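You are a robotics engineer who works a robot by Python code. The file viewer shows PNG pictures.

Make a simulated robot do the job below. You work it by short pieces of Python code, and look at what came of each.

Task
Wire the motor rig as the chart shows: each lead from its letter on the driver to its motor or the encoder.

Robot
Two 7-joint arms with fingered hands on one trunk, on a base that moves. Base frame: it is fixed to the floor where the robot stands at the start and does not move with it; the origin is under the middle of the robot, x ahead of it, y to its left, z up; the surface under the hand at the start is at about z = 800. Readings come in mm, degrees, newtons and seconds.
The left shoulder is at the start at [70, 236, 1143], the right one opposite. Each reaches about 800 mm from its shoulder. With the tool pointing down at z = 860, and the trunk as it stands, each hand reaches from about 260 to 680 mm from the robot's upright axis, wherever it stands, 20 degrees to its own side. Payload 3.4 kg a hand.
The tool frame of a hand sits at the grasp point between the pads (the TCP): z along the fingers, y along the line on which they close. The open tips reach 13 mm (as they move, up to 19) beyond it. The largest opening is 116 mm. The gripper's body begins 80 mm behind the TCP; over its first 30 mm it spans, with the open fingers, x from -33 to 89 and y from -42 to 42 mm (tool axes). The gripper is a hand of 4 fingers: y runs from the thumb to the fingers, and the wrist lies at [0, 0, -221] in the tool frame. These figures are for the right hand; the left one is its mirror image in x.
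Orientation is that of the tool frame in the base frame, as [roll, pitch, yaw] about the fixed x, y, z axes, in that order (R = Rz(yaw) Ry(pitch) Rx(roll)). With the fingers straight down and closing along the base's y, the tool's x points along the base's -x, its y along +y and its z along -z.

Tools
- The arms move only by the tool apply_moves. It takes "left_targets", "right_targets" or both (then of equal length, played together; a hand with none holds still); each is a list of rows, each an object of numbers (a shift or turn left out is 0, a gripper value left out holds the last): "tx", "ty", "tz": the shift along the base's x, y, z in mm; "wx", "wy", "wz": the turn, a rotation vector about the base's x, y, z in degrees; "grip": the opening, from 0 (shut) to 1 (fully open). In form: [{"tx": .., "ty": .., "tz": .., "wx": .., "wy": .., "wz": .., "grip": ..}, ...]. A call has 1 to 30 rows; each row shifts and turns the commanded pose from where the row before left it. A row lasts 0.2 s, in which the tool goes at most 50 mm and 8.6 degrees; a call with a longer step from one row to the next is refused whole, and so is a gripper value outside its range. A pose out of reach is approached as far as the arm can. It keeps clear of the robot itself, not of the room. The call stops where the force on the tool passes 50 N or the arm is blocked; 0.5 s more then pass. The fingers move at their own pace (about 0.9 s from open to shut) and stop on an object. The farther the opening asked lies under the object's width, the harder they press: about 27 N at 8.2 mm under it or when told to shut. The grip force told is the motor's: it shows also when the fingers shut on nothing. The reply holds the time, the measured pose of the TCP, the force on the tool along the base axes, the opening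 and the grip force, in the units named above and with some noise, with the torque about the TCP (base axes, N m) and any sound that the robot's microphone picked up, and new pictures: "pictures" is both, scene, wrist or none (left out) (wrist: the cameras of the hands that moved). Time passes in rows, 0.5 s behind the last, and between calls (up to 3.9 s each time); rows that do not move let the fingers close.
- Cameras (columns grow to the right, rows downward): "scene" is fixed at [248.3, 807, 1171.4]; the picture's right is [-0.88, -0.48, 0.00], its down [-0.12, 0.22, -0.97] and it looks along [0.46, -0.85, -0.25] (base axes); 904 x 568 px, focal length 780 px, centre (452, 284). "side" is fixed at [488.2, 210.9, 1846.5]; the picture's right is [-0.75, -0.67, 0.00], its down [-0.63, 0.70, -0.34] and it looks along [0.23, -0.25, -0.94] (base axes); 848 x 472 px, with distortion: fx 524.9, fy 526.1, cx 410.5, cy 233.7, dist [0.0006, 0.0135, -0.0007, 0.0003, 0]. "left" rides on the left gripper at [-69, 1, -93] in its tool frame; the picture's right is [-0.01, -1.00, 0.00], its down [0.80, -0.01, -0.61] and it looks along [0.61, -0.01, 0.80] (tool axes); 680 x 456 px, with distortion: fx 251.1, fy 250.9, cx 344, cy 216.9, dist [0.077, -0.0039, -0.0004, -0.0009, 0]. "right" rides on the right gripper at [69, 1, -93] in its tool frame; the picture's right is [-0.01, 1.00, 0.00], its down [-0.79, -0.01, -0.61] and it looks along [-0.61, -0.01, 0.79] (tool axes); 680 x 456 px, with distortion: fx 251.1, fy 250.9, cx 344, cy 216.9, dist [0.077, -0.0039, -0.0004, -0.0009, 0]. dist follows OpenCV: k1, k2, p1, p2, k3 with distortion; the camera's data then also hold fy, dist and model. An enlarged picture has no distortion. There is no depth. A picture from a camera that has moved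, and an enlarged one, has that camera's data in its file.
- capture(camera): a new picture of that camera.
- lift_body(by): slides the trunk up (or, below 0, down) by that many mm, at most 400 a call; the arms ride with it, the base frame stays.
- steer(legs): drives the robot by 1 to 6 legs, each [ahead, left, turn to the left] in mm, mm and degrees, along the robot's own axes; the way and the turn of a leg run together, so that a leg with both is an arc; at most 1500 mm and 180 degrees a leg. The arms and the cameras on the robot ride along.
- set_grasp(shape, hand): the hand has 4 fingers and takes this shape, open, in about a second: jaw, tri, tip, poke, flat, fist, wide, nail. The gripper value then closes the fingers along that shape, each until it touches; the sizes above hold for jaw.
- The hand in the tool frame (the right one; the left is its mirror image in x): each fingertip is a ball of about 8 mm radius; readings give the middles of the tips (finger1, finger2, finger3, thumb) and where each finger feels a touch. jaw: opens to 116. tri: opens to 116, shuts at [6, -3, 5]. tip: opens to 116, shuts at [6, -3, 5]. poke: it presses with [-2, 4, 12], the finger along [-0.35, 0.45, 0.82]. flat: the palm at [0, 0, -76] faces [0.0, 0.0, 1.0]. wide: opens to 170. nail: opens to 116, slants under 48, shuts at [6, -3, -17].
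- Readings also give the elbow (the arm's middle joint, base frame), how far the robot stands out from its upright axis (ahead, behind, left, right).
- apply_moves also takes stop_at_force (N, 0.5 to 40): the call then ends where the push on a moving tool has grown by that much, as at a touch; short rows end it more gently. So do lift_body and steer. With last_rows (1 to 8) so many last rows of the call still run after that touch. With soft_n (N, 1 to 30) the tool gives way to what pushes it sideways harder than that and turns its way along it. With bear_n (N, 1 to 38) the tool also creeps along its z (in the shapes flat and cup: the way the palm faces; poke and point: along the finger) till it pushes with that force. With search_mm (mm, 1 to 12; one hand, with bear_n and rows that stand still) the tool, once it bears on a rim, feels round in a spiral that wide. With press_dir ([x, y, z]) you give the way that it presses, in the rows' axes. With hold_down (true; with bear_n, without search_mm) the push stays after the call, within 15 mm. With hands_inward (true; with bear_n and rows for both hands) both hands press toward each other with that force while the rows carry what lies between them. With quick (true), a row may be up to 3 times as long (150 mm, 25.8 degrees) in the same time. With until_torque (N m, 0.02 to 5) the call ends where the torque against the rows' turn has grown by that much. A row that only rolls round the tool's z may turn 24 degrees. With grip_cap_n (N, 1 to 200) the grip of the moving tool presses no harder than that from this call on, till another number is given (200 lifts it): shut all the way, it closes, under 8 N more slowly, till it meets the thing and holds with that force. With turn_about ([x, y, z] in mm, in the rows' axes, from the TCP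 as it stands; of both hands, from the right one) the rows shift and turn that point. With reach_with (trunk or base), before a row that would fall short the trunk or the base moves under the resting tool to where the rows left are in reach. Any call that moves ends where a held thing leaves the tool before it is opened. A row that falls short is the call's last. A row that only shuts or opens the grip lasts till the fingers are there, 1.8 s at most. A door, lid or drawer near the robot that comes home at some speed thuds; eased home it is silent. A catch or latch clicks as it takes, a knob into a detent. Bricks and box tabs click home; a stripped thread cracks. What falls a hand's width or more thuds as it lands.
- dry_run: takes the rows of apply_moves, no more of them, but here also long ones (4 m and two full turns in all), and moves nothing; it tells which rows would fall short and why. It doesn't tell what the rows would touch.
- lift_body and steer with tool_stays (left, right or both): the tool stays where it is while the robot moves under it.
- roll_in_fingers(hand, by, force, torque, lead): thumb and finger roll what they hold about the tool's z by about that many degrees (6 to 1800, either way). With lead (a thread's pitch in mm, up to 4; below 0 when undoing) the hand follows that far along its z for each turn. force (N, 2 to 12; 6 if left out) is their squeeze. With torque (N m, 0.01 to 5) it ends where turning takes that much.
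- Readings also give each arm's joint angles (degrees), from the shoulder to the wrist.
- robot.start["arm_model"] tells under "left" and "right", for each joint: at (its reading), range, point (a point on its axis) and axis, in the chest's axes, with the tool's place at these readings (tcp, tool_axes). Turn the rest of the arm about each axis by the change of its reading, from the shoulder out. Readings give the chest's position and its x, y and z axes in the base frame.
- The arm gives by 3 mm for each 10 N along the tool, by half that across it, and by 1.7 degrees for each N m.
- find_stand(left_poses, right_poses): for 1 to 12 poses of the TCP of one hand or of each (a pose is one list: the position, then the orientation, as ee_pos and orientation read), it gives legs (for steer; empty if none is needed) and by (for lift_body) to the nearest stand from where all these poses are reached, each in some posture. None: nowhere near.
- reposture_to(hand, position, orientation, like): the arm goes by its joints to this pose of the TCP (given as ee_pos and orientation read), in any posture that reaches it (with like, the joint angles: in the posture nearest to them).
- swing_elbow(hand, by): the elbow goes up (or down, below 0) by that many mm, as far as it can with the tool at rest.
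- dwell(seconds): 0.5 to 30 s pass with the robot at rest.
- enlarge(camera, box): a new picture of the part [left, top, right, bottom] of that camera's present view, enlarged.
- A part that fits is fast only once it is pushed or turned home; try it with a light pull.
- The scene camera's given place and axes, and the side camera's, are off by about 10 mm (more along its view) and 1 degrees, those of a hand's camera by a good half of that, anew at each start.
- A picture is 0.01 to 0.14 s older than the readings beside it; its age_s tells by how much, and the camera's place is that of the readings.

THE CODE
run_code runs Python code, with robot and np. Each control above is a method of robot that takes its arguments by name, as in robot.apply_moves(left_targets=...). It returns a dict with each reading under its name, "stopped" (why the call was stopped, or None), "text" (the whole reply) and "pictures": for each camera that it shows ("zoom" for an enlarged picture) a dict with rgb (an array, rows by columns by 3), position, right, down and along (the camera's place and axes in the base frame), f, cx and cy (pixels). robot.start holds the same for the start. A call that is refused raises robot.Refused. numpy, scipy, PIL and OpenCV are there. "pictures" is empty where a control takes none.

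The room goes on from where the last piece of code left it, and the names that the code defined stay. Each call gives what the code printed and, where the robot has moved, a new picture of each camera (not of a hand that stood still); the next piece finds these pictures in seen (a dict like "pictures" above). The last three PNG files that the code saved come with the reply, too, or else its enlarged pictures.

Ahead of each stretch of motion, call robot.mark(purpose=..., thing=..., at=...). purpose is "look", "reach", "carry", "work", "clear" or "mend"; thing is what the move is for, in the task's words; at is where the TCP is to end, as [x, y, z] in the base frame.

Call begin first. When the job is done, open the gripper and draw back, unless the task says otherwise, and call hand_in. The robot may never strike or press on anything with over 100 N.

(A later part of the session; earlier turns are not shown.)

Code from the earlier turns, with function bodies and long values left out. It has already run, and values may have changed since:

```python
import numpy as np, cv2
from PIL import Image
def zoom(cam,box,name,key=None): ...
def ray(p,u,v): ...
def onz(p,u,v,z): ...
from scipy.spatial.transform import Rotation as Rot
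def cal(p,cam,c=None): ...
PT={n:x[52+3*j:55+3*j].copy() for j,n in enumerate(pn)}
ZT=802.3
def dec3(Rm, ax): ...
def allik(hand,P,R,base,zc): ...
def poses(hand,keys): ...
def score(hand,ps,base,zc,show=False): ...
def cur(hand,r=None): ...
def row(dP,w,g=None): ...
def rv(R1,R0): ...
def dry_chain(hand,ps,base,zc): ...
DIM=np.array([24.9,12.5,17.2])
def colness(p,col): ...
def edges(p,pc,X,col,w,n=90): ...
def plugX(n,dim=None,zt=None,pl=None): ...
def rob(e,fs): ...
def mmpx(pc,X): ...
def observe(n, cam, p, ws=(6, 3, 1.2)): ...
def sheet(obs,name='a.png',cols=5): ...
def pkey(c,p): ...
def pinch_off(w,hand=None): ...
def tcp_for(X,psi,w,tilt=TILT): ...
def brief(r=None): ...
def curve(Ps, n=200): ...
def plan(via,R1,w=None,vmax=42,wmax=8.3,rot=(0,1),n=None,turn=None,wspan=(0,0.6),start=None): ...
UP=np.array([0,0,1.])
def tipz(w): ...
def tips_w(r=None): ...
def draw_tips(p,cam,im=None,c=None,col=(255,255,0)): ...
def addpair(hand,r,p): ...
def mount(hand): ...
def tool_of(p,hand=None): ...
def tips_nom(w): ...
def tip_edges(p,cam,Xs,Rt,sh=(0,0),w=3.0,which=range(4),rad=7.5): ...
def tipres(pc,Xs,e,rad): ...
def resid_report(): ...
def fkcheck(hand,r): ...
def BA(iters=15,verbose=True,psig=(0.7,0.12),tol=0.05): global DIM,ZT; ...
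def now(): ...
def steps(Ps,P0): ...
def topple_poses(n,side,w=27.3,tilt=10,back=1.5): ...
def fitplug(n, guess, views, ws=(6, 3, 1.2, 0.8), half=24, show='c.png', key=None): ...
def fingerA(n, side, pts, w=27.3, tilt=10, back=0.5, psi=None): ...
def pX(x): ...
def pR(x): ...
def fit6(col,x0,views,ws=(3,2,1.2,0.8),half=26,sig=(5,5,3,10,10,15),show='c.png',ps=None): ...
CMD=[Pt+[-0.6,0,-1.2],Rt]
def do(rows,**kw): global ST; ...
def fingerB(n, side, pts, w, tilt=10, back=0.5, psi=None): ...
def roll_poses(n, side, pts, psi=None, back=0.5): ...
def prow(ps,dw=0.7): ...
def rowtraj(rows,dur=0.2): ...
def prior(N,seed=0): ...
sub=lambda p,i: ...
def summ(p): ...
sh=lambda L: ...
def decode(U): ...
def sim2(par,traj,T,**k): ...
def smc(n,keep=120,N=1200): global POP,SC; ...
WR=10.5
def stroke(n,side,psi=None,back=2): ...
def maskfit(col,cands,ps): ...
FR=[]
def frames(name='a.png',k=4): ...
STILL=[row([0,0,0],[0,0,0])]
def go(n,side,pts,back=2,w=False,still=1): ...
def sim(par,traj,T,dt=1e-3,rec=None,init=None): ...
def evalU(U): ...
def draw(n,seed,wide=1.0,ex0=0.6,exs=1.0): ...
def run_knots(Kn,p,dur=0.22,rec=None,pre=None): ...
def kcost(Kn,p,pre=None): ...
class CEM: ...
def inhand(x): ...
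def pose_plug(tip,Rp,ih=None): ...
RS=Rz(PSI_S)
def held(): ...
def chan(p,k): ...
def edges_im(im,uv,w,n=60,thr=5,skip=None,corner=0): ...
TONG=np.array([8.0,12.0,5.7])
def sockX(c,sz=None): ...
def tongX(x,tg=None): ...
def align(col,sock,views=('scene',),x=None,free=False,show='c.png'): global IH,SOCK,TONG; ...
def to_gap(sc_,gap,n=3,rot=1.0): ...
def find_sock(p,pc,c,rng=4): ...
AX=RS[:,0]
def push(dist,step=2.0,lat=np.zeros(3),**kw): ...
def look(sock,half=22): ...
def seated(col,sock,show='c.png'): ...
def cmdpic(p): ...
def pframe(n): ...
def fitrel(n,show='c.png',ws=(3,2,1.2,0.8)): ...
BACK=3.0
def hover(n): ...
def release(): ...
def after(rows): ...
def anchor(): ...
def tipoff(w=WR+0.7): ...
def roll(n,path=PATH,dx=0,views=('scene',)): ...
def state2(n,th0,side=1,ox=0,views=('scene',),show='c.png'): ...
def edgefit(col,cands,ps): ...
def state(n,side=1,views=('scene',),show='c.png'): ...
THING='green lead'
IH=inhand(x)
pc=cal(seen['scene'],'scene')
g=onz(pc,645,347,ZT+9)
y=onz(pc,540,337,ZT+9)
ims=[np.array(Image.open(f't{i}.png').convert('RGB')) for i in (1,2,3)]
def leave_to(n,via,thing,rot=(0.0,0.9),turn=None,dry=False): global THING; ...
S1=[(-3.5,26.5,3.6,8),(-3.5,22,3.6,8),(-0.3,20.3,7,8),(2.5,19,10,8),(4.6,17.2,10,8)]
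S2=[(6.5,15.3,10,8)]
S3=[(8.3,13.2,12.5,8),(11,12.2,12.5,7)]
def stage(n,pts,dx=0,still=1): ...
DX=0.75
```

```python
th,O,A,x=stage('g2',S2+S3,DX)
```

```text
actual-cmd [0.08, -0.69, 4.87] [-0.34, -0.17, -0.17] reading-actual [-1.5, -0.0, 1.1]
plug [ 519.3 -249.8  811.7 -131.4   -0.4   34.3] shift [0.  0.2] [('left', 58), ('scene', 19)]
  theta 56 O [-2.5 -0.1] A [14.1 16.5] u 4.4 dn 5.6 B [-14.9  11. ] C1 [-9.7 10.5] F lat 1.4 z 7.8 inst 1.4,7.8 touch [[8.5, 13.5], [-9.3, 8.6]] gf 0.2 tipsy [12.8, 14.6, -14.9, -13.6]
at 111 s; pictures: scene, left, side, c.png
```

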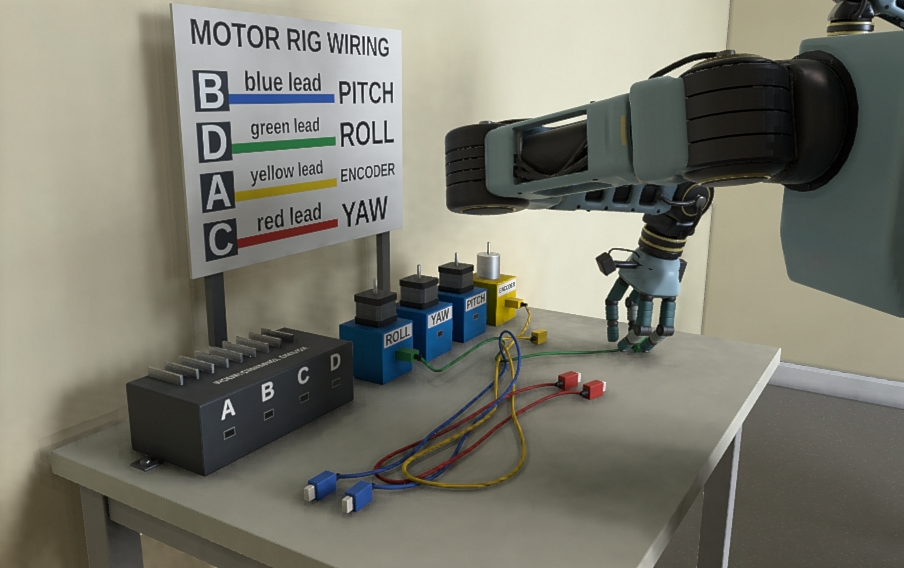

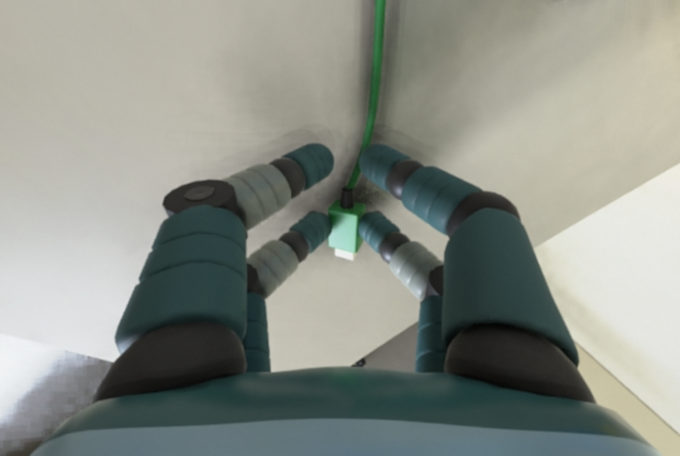

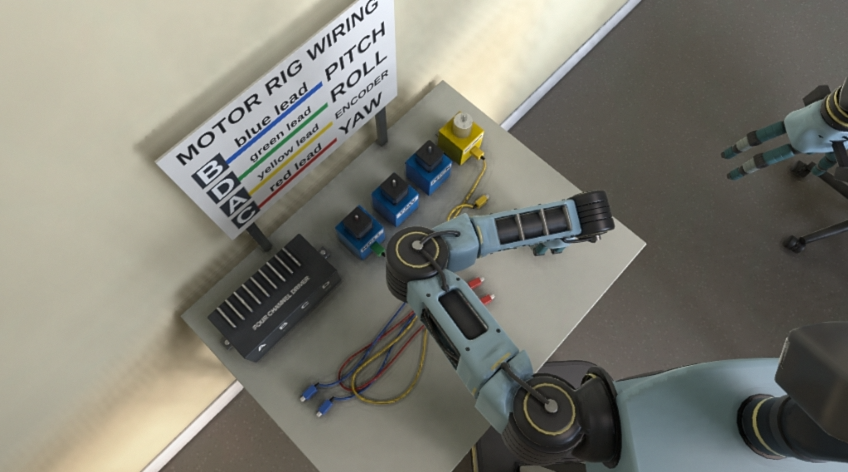

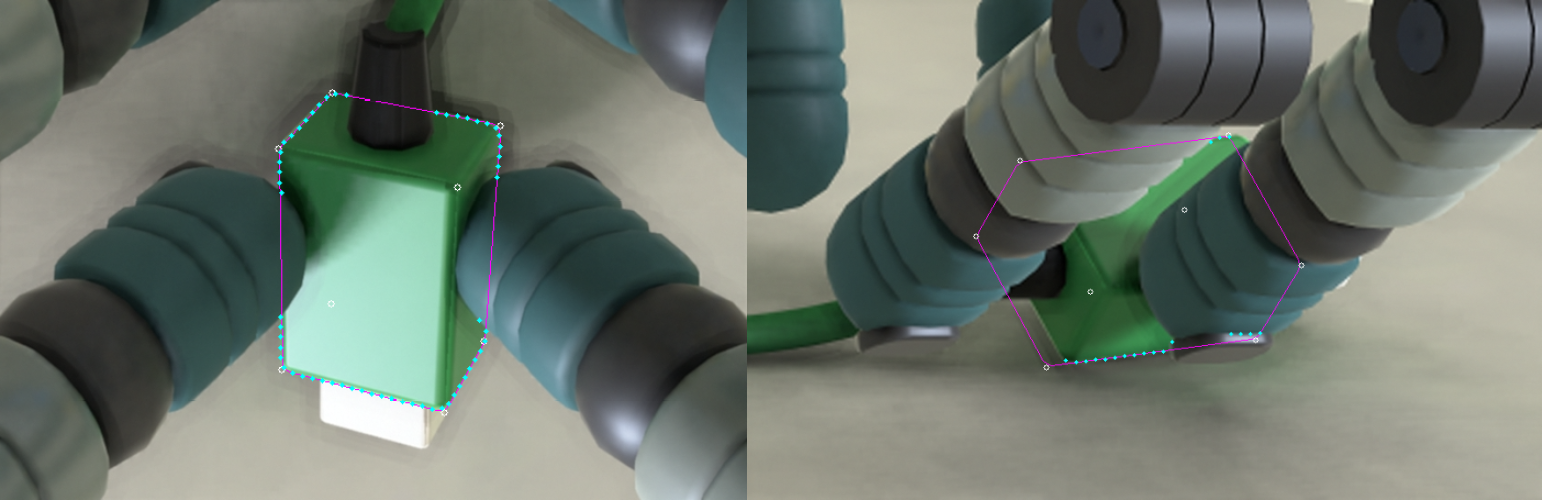

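```python
robot.mark(purpose='reach',thing=THING,at=roll_poses('g2',1,[(17.4,7.5,2,WR,7)],back=BACK)[0][0].round().tolist())
S4=[(14,10.3,9.5,7)]
th,O,A,x=stage('g2',S4,DX)
```

```text
actual-cmd [-1.28, -0.44, 7.04] [-0.46, 0.07, -0.26] reading-actual [-0.6, 1.2, -1.1]
plug [ 518.9 -250.7  813.  -131.7   -0.5   34.8] shift [0.9 0.7] [('left', 56), ('scene', 13)]
  theta 55 O [-2.1  1.2] A [13.2 19. ] u 5.9 dn 5.3 B [-14.   12.6] C1 [-9.4 11.7] F lat -1.1 z 11.1 inst -1.1,11.1 touch [[8.9, 15.4], [-9.6, 9.1]] gf 0.1 tipsy [12.8, 15.2, -12.7, -13.6]
at 112 s; pictures: scene, left, side, c.png
```

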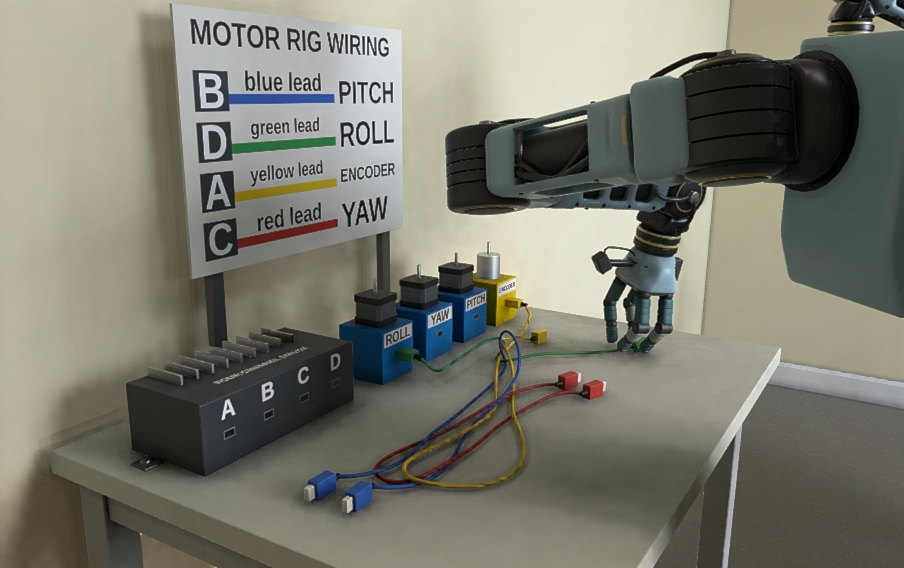

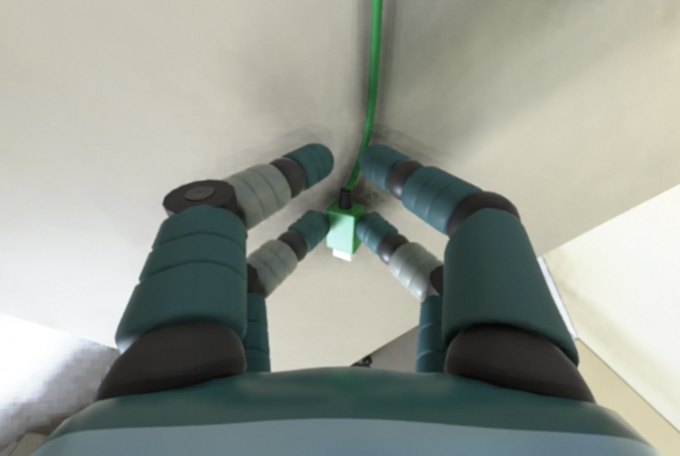

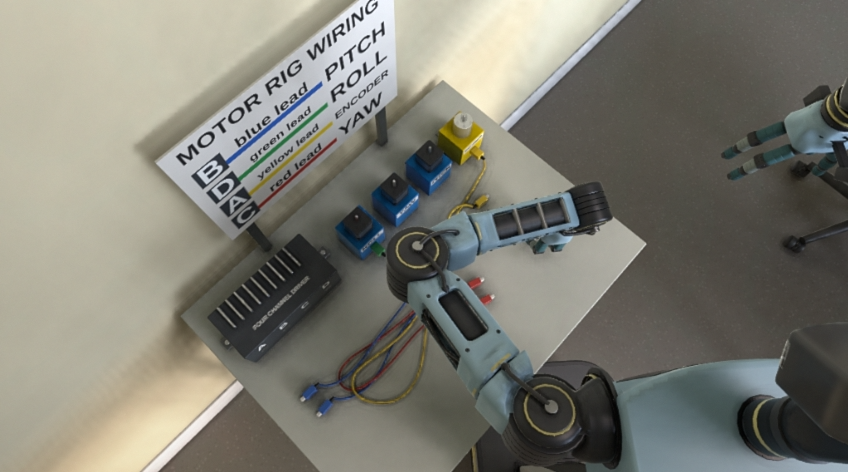

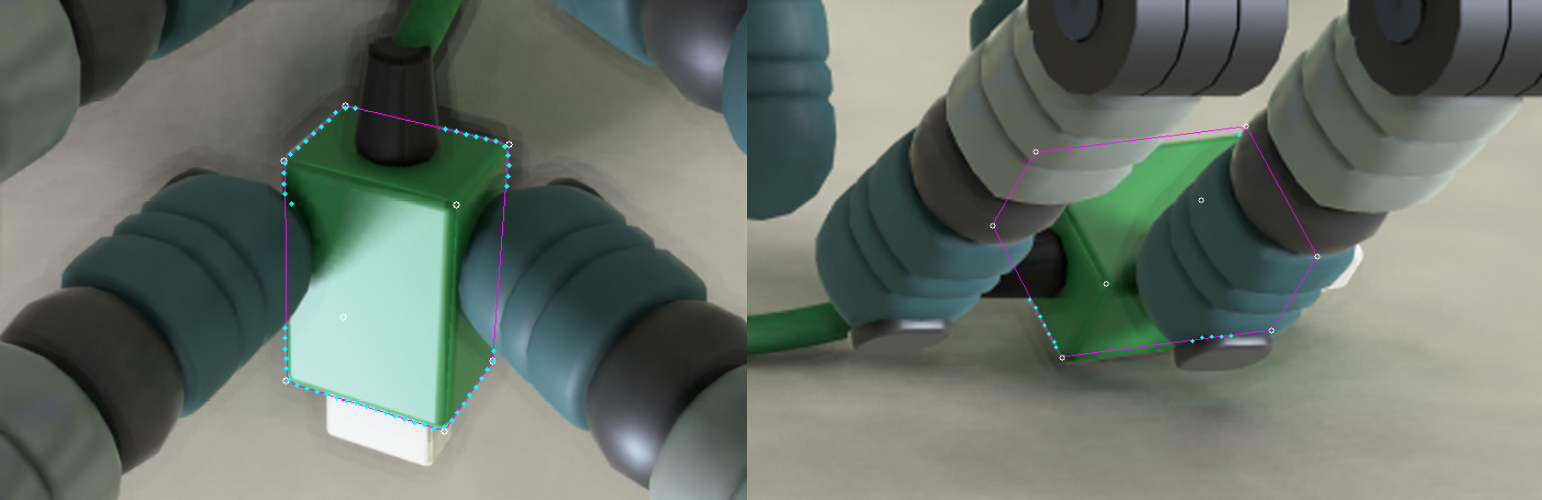

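```python
go('g2',1,[(15.3,10.8,11,14.5,7)],back=BACK,w=True,still=1); th,O,A,x=state('g2')
```

```text
actual-cmd [-1.61, -0.49, 0.92] [0.05, 0.13, -0.21] reading-actual [0.6, 0.3, 1.0]
plug [ 518.  -249.5  809.9 -130.9    1.8   17.4] shift [ 0.6 -0.4] [('left', 77), ('scene', 18)]
  theta 73 O [-6.5 -0.5] A [14.7 11.8] u 5.3 dn 6.4 B [-16.2   7.3] C1 [-10.3  11.7] F lat 1.3 z 2.8 inst 1.3,2.8 touch [[10.1, 11.0], [-12.1, 4.9]] gf 0.0 tipsy [15.7, 15.5, -15.7, -16.7]
at 113 s; pictures: scene, left, side, c.png
```

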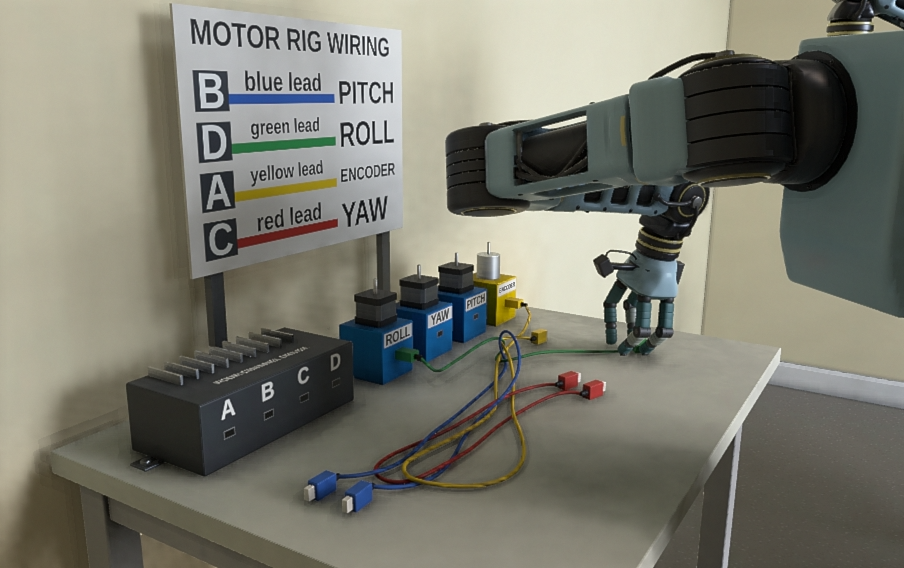

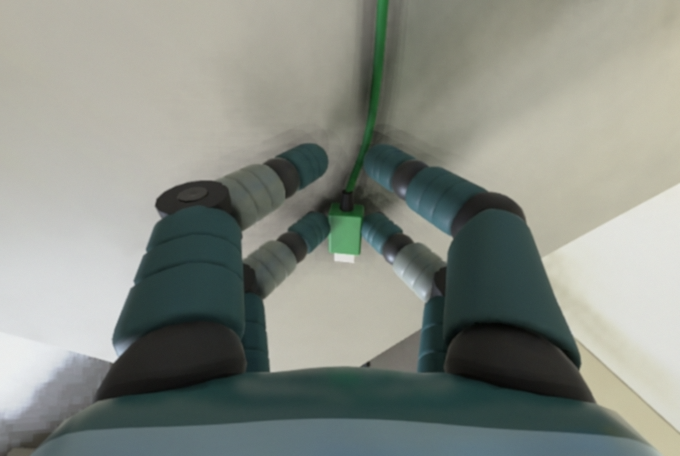

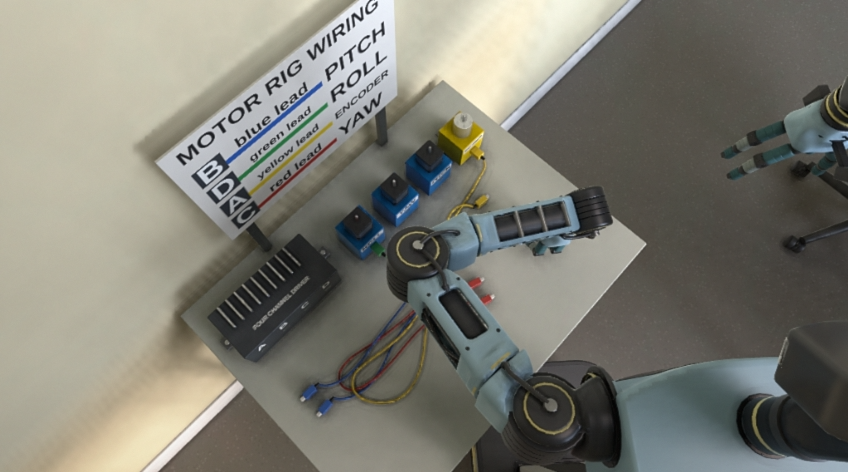

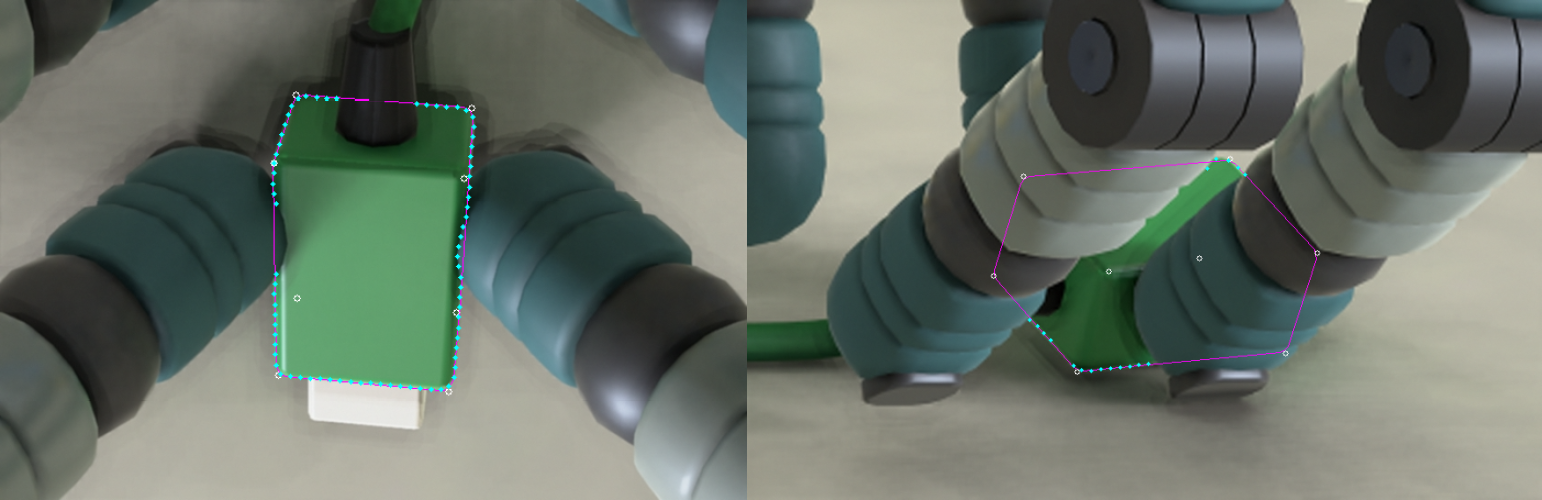

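```python
def squeeze(col,x):
    global IH
    robot.mark(purpose='reach',thing=THING,at=CMD[0].round().tolist())
    do([row([0,0,0],[0,0,0],0.0),row([0,0,0],[0,0,0])],grip_cap_n=20); brief()
    x=fit6(col,x,['left','scene']); IH=inhand(x); print(IH[0], rv(IH[1],np.diag([1,-1,-1.]))); return x
x=squeeze('green',x)
P,R=pose_plug(PT['sD']-AX*16,RS); P0=CMD[0].copy(); print(P0,P)
via=[P0+[2,3,30],P0+[18,70,80],[590,-20,915],P+[-45,-30,40],P]
rows=plan(via,R,start=CMD,rot=(0.08,0.9)); print(len(rows))
d=robot.dry_run(left_targets=rows); print(d['text'][:600])
```

```text
actual-cmd [-2.01, -0.26, 0.65] [0.12, 0.11, -0.26] reading-actual [0.3, -0.2, 0.7]
t 115.1 stopped None | tcp [ 529.8 -232.7  818.3] ori [-168.9, 6.9, -129.7] | pinch [ 518.9 -247.3  812.2] w 2.0 gf 20.0 F [0.0, 1.0, 3.3] M [0.0, 0.06, -0.02]
  q [75.1, 37.0, -93.3, 113.9, -117.6, 89.6, 84.3] elbow [622.1, 41.4, 1077.6] tips [[-18.9, 7.0, 4.0], [18.9, 13.4, 3.7], [18.7, -13.7, 4.3], [-19.1, -2.9, 3.5]]
   ['left_mean force: [0.37, -0.35, 1.46]', 'left_touch: [-, [19.3, 8.4, 2.9], [18.6, -8.9, 5.0], -]', "left joints allow a turn about the tool's z of: [260.0, -110.0]"]
plug [ 517.2 -248.9  810.3 -131.3    2.5   14.4] shift [ 0.4 -0.1] [('left', 67), ('scene', 34)]
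[21.2 -0.   4.9] [3.6 4.6 0.5]
[ 531.5 -232.3  816.9] [711.2 138.1 841.9]
22
every row is in reach
left fingertips at the last pose, as now bent (base frame): [[691.0, 132.0, 840.0], [728.0, 123.0, 838.0], [730.0, 151.0, 836.0], [691.0, 142.0, 841.0]]
at 115 s; pictures: scene, left, side, c.png
```

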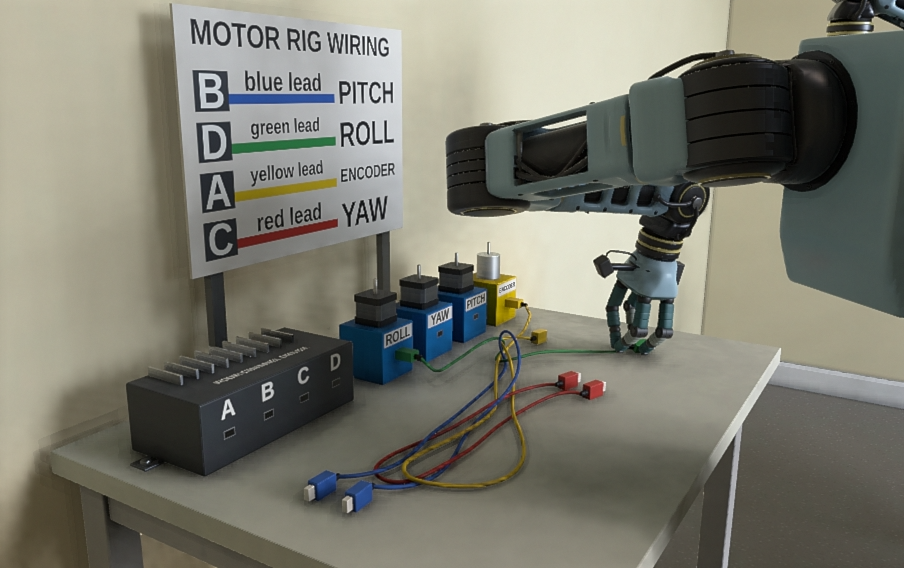

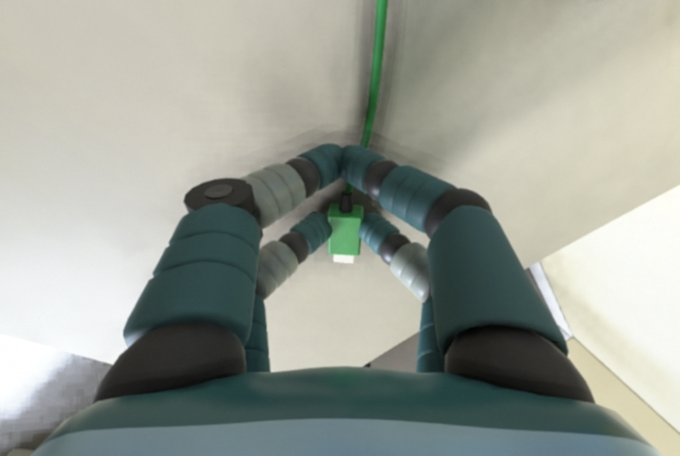

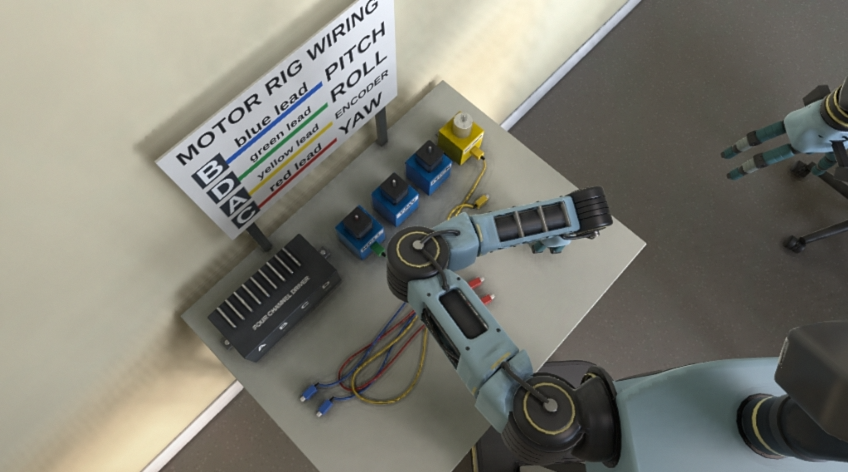

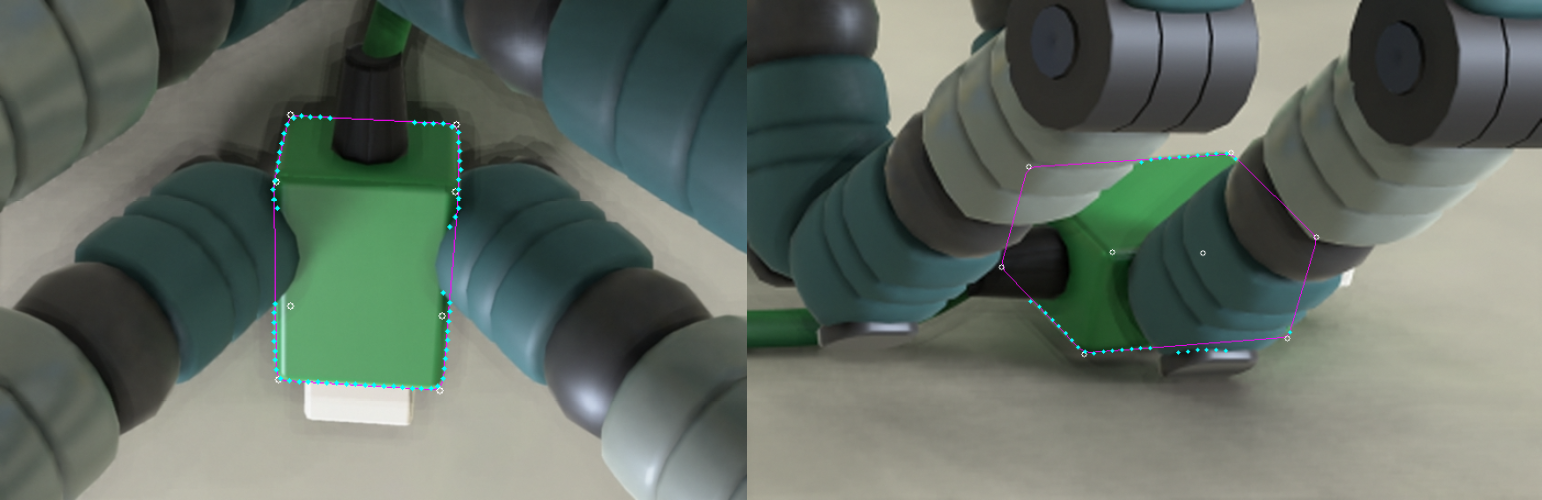

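```python
robot.mark(purpose='carry',thing=THING,at=P.round().tolist())
do(rows+STILL*2); brief()
x=fit6('green',held(),['left','scene'],show=None); IH=inhand(x); print(IH[0],rv(IH[1],np.diag([1,-1,-1.])))
x,sc_,off=align('green','sD')
```

```text
actual-cmd [-0.6, 1.66, 2.41] [-0.03, 0.16, -0.07] reading-actual [0.6, -0.5, -0.6]
t 120.8 stopped None | tcp [711.2 139.3 843.7] ori [176.5, 4.8, -2.7] | pinch [729.6 138.3 838.1] w 2.0 gf 19.7 F [-0.4, -0.9, -0.7] M [-0.04, 0.0, 0.03]
  q [73.6, 111.0, -91.8, 111.1, -84.5, 72.9, 131.5] elbow [508.1, 340.4, 1158.8] tips [[-18.9, 7.0, 4.0], [18.9, 13.4, 3.7], [18.7, -13.7, 4.3], [-19.1, -2.9, 3.5]]
   ['left_mean force: [-0.11, -0.44, 0.21]', 'left_touch: [-, [18.8, 8.5, 4.0], [18.0, -8.4, 3.6], -]', "left joints allow a turn about the tool's z of: [300.0, -40.0]"]
plug [732.2 138.4 836.5  -1.8  -2.3  -3.2] shift [-0.1  1. ] [('left', 69), ('scene', 15)]
[22.2  0.   5.9] [ 0.3  7.1 -0.5]
plug [732.2 138.4 836.6  -1.8  -3.4  -1.7] socket [769.  134.3 836.3] tip-socket [-16.08, 2.59, 1.61] shift [-0.1  1.2] n [[67, 29, 54], [37, 11, 36]] sc [25, 15] sizes [13.15, 7.12, 8.11, 12.03, 5.83]
at 121 s; pictures: scene, left, side, c.png
```

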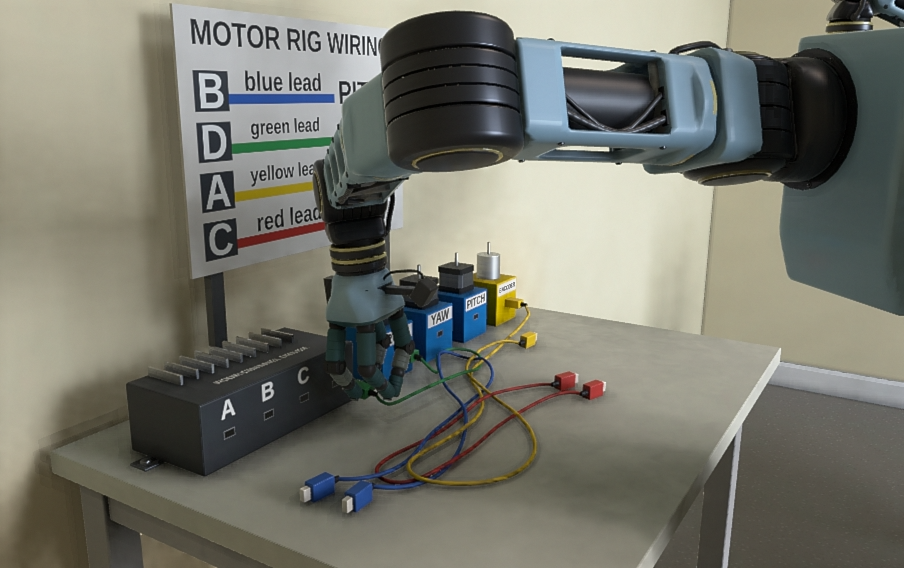

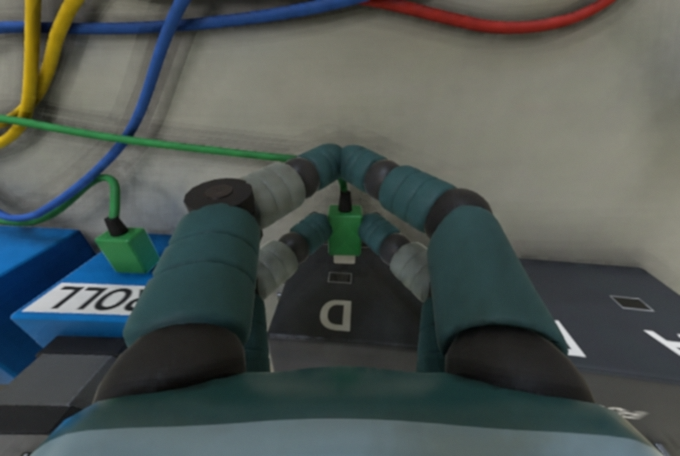

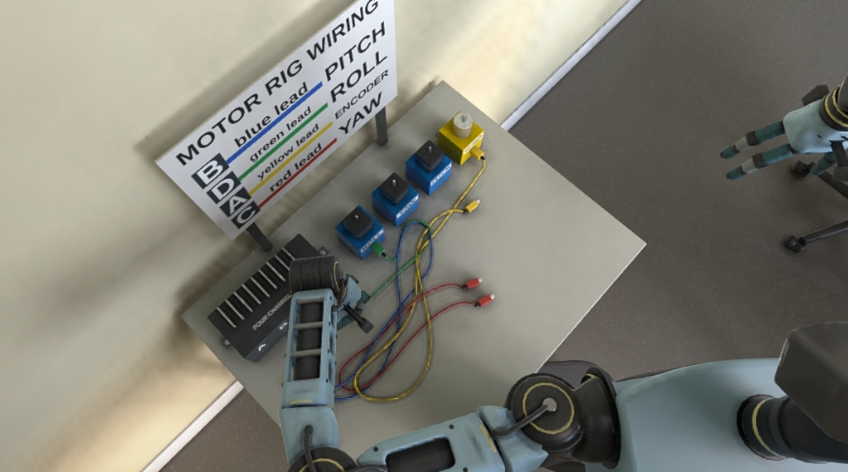

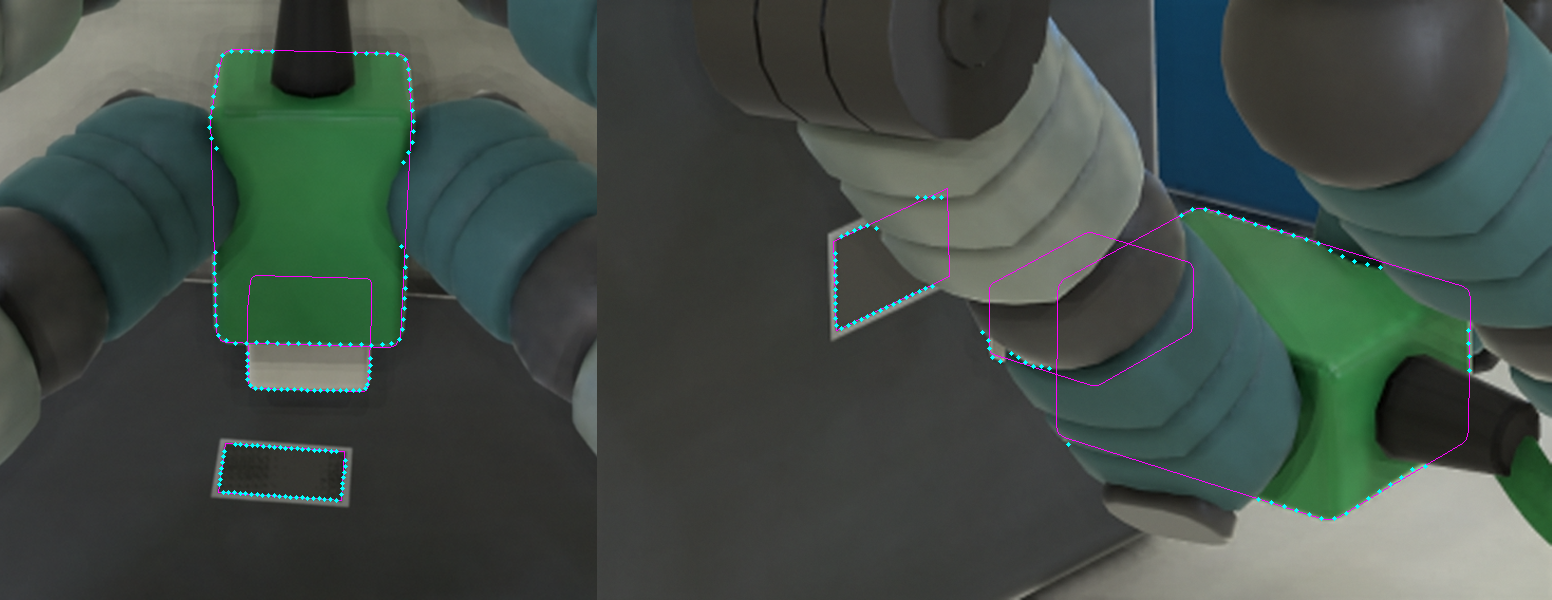

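```python
rows,P=to_gap(sc_+[0,0,0.2],3.2,rot=0.85); robot.mark(purpose='carry',thing=THING,at=P.round().tolist())
do(rows+STILL); brief()
x,sc_,off=align('green','sD')
Z=zoom('scene',[290,320,430,420],'a.png')
```

```text
actual-cmd [-0.66, 2.86, 0.33] [-0.04, 0.13, -0.04] reading-actual [-0.6, -1.3, -0.2]
t 121.9 stopped None | tcp [723.1 137.  842.7] ori [177.8, 7.8, -3.5] | pinch [741.1 135.9 836.2] w 2.0 gf 19.7 F [-0.7, -1.4, -0.6] M [-0.02, 0.0, -0.03]
  q [73.2, 106.2, -90.6, 105.2, -82.9, 77.0, 129.6] elbow [525.8, 327.5, 1154.5] tips [[-18.9, 7.0, 4.0], [18.9, 13.4, 3.7], [18.7, -13.7, 4.3], [-19.1, -2.9, 3.5]]
   ['left_touch: [-, [18.6, 9.6, 3.6], [18.3, -9.2, 3.4], -]', "left joints allow a turn about the tool's z of: [300.0, -40.0]"]
plug [744.7 136.7 834.3  -2.8  -0.1  -1.1] socket [769.8 135.5 835.5] tip-socket [-4.26, -0.04, -1.13] shift [1.3 0.3] n [[67, 29, 34], [43, 8, 17]] sc [25, 10] sizes [13.16, 7.12, 8.11, 12.03, 5.84]
at 122 s; pictures: scene, left, side, c.png, a.png
```

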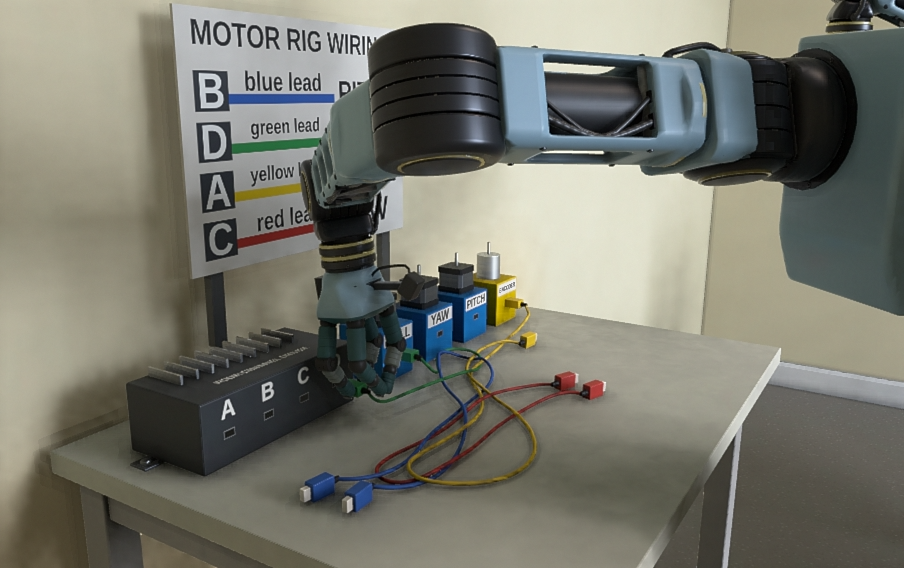

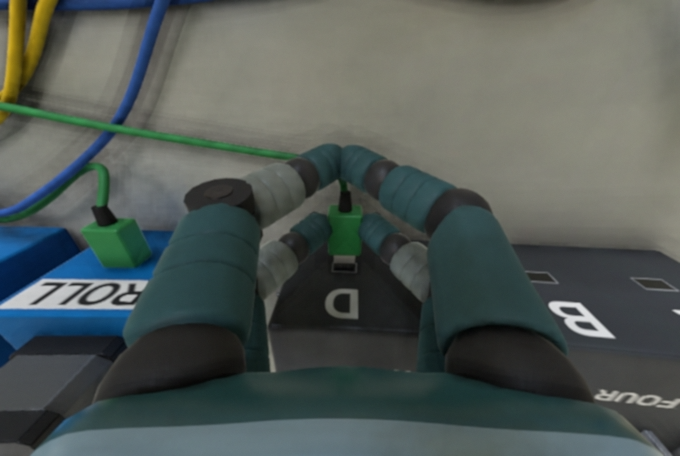

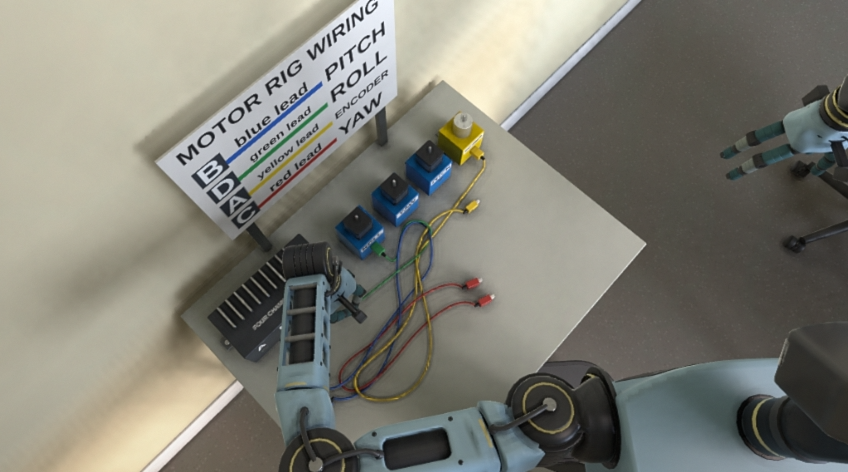

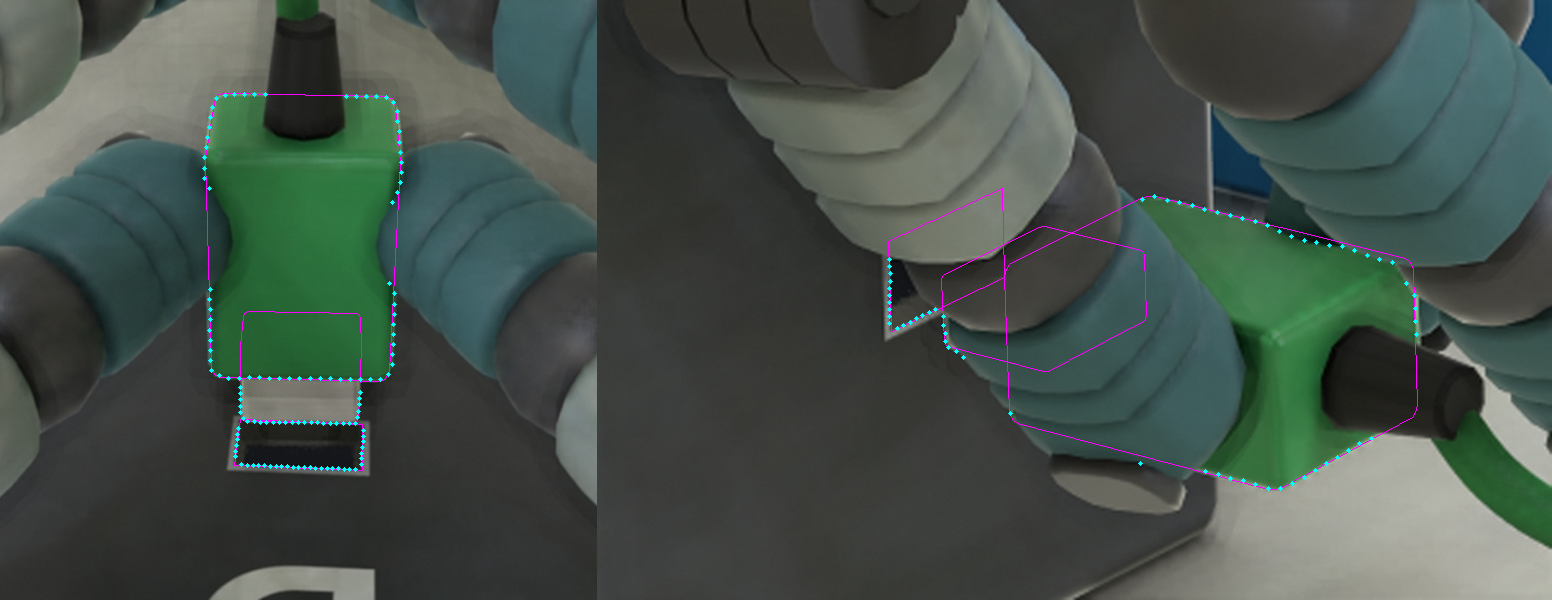

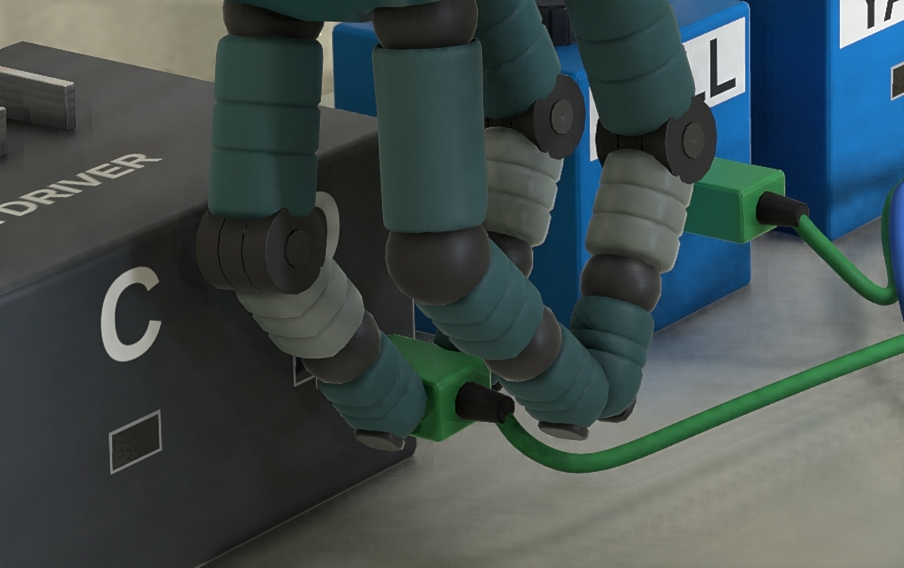

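```python
pc=cal(Z,'scene')
def onface(pc,u,v,s='sD'):
    o,d=ray(pc,u,v); return o+d*((PT[s]-o)@AX)/(d@AX)
print([onface(pc,u,v) for u,v in [(0,296),(150,222),(200,197)]])
Pt,Rt=now()
def ontool(pc,u,v,y):
    o,d=ray(pc,u,v); o=Rt.T@(o-Pt); d=Rt.T@d; return o+d*(y-o[1])/d[1]
base=robot.capture(camera='left')['pictures']['left']; Z2=zoom('left',[400,150,600,350],'b.png'); pl=cal(Z2,'left')
for y in (-44,-48,-52): print(y,ontool(pc,299,243,y),ontool(pc,205,222,y),ontool(pc,215,285,y))
```

```text
[array([773.4, 223.3, 876. ]), array([771.2, 182.4, 878.3]), array([770.5, 168. , 879.1])]
-44 [  3.4 -44.  -40.3] [ 26.5 -44.  -43.1] [ 26.7 -44.  -30.4]
-48 [ -0.4 -48.  -41.9] [ 22.6 -48.  -44.7] [ 22.8 -48.  -32.1]
-52 [ -4.2 -52.  -43.4] [ 18.7 -52.  -46.2] [ 18.8 -52.  -33.7]
at 122 s; pictures: b.png
```

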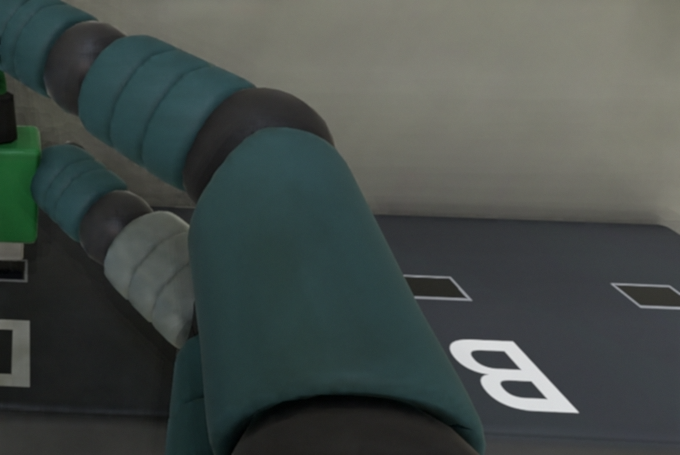

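```python
def nudge(off,gap,dpitch=0,zaim=0.3,still=1):
    Pt,Rt=now(); x=held(); tip=x[:3]+pR(x)[:,0]*(DIM[0]/2+TONG[0]); w=RS[:,1]*dpitch; Q=Rot.from_rotvec(np.radians(w)).as_matrix()
    d=RS@(np.array([-gap,0,zaim])-off)+(Q@(Pt-tip)+tip-Pt); ax=AX*max(d@AX,0)
    do([row(d-ax*0.6,w),row(ax*0.6,[0,0,0])]+STILL*still)
nudge(off,2.0,dpitch=-2.5,zaim=0.35)
x,sc_,off=align('green','sD')
```

```text
actual-cmd [-1.76, 1.04, 1.88] [-0.13, -0.02, -0.03] reading-actual [0.8, -0.5, -2.1]
plug [745.9 134.8 836.6  -3.   -2.1  -1.6] socket [768.8 134.4 836.7] tip-socket [-1.98, -0.8, 0.67] shift [-0.1  1.6] n [[66, 29, 29], [36, 6, 17]] sc [16, 11] sizes [13.15, 7.12, 8.11, 12.03, 5.84]
at 123 s; pictures: scene, side, c.png
```

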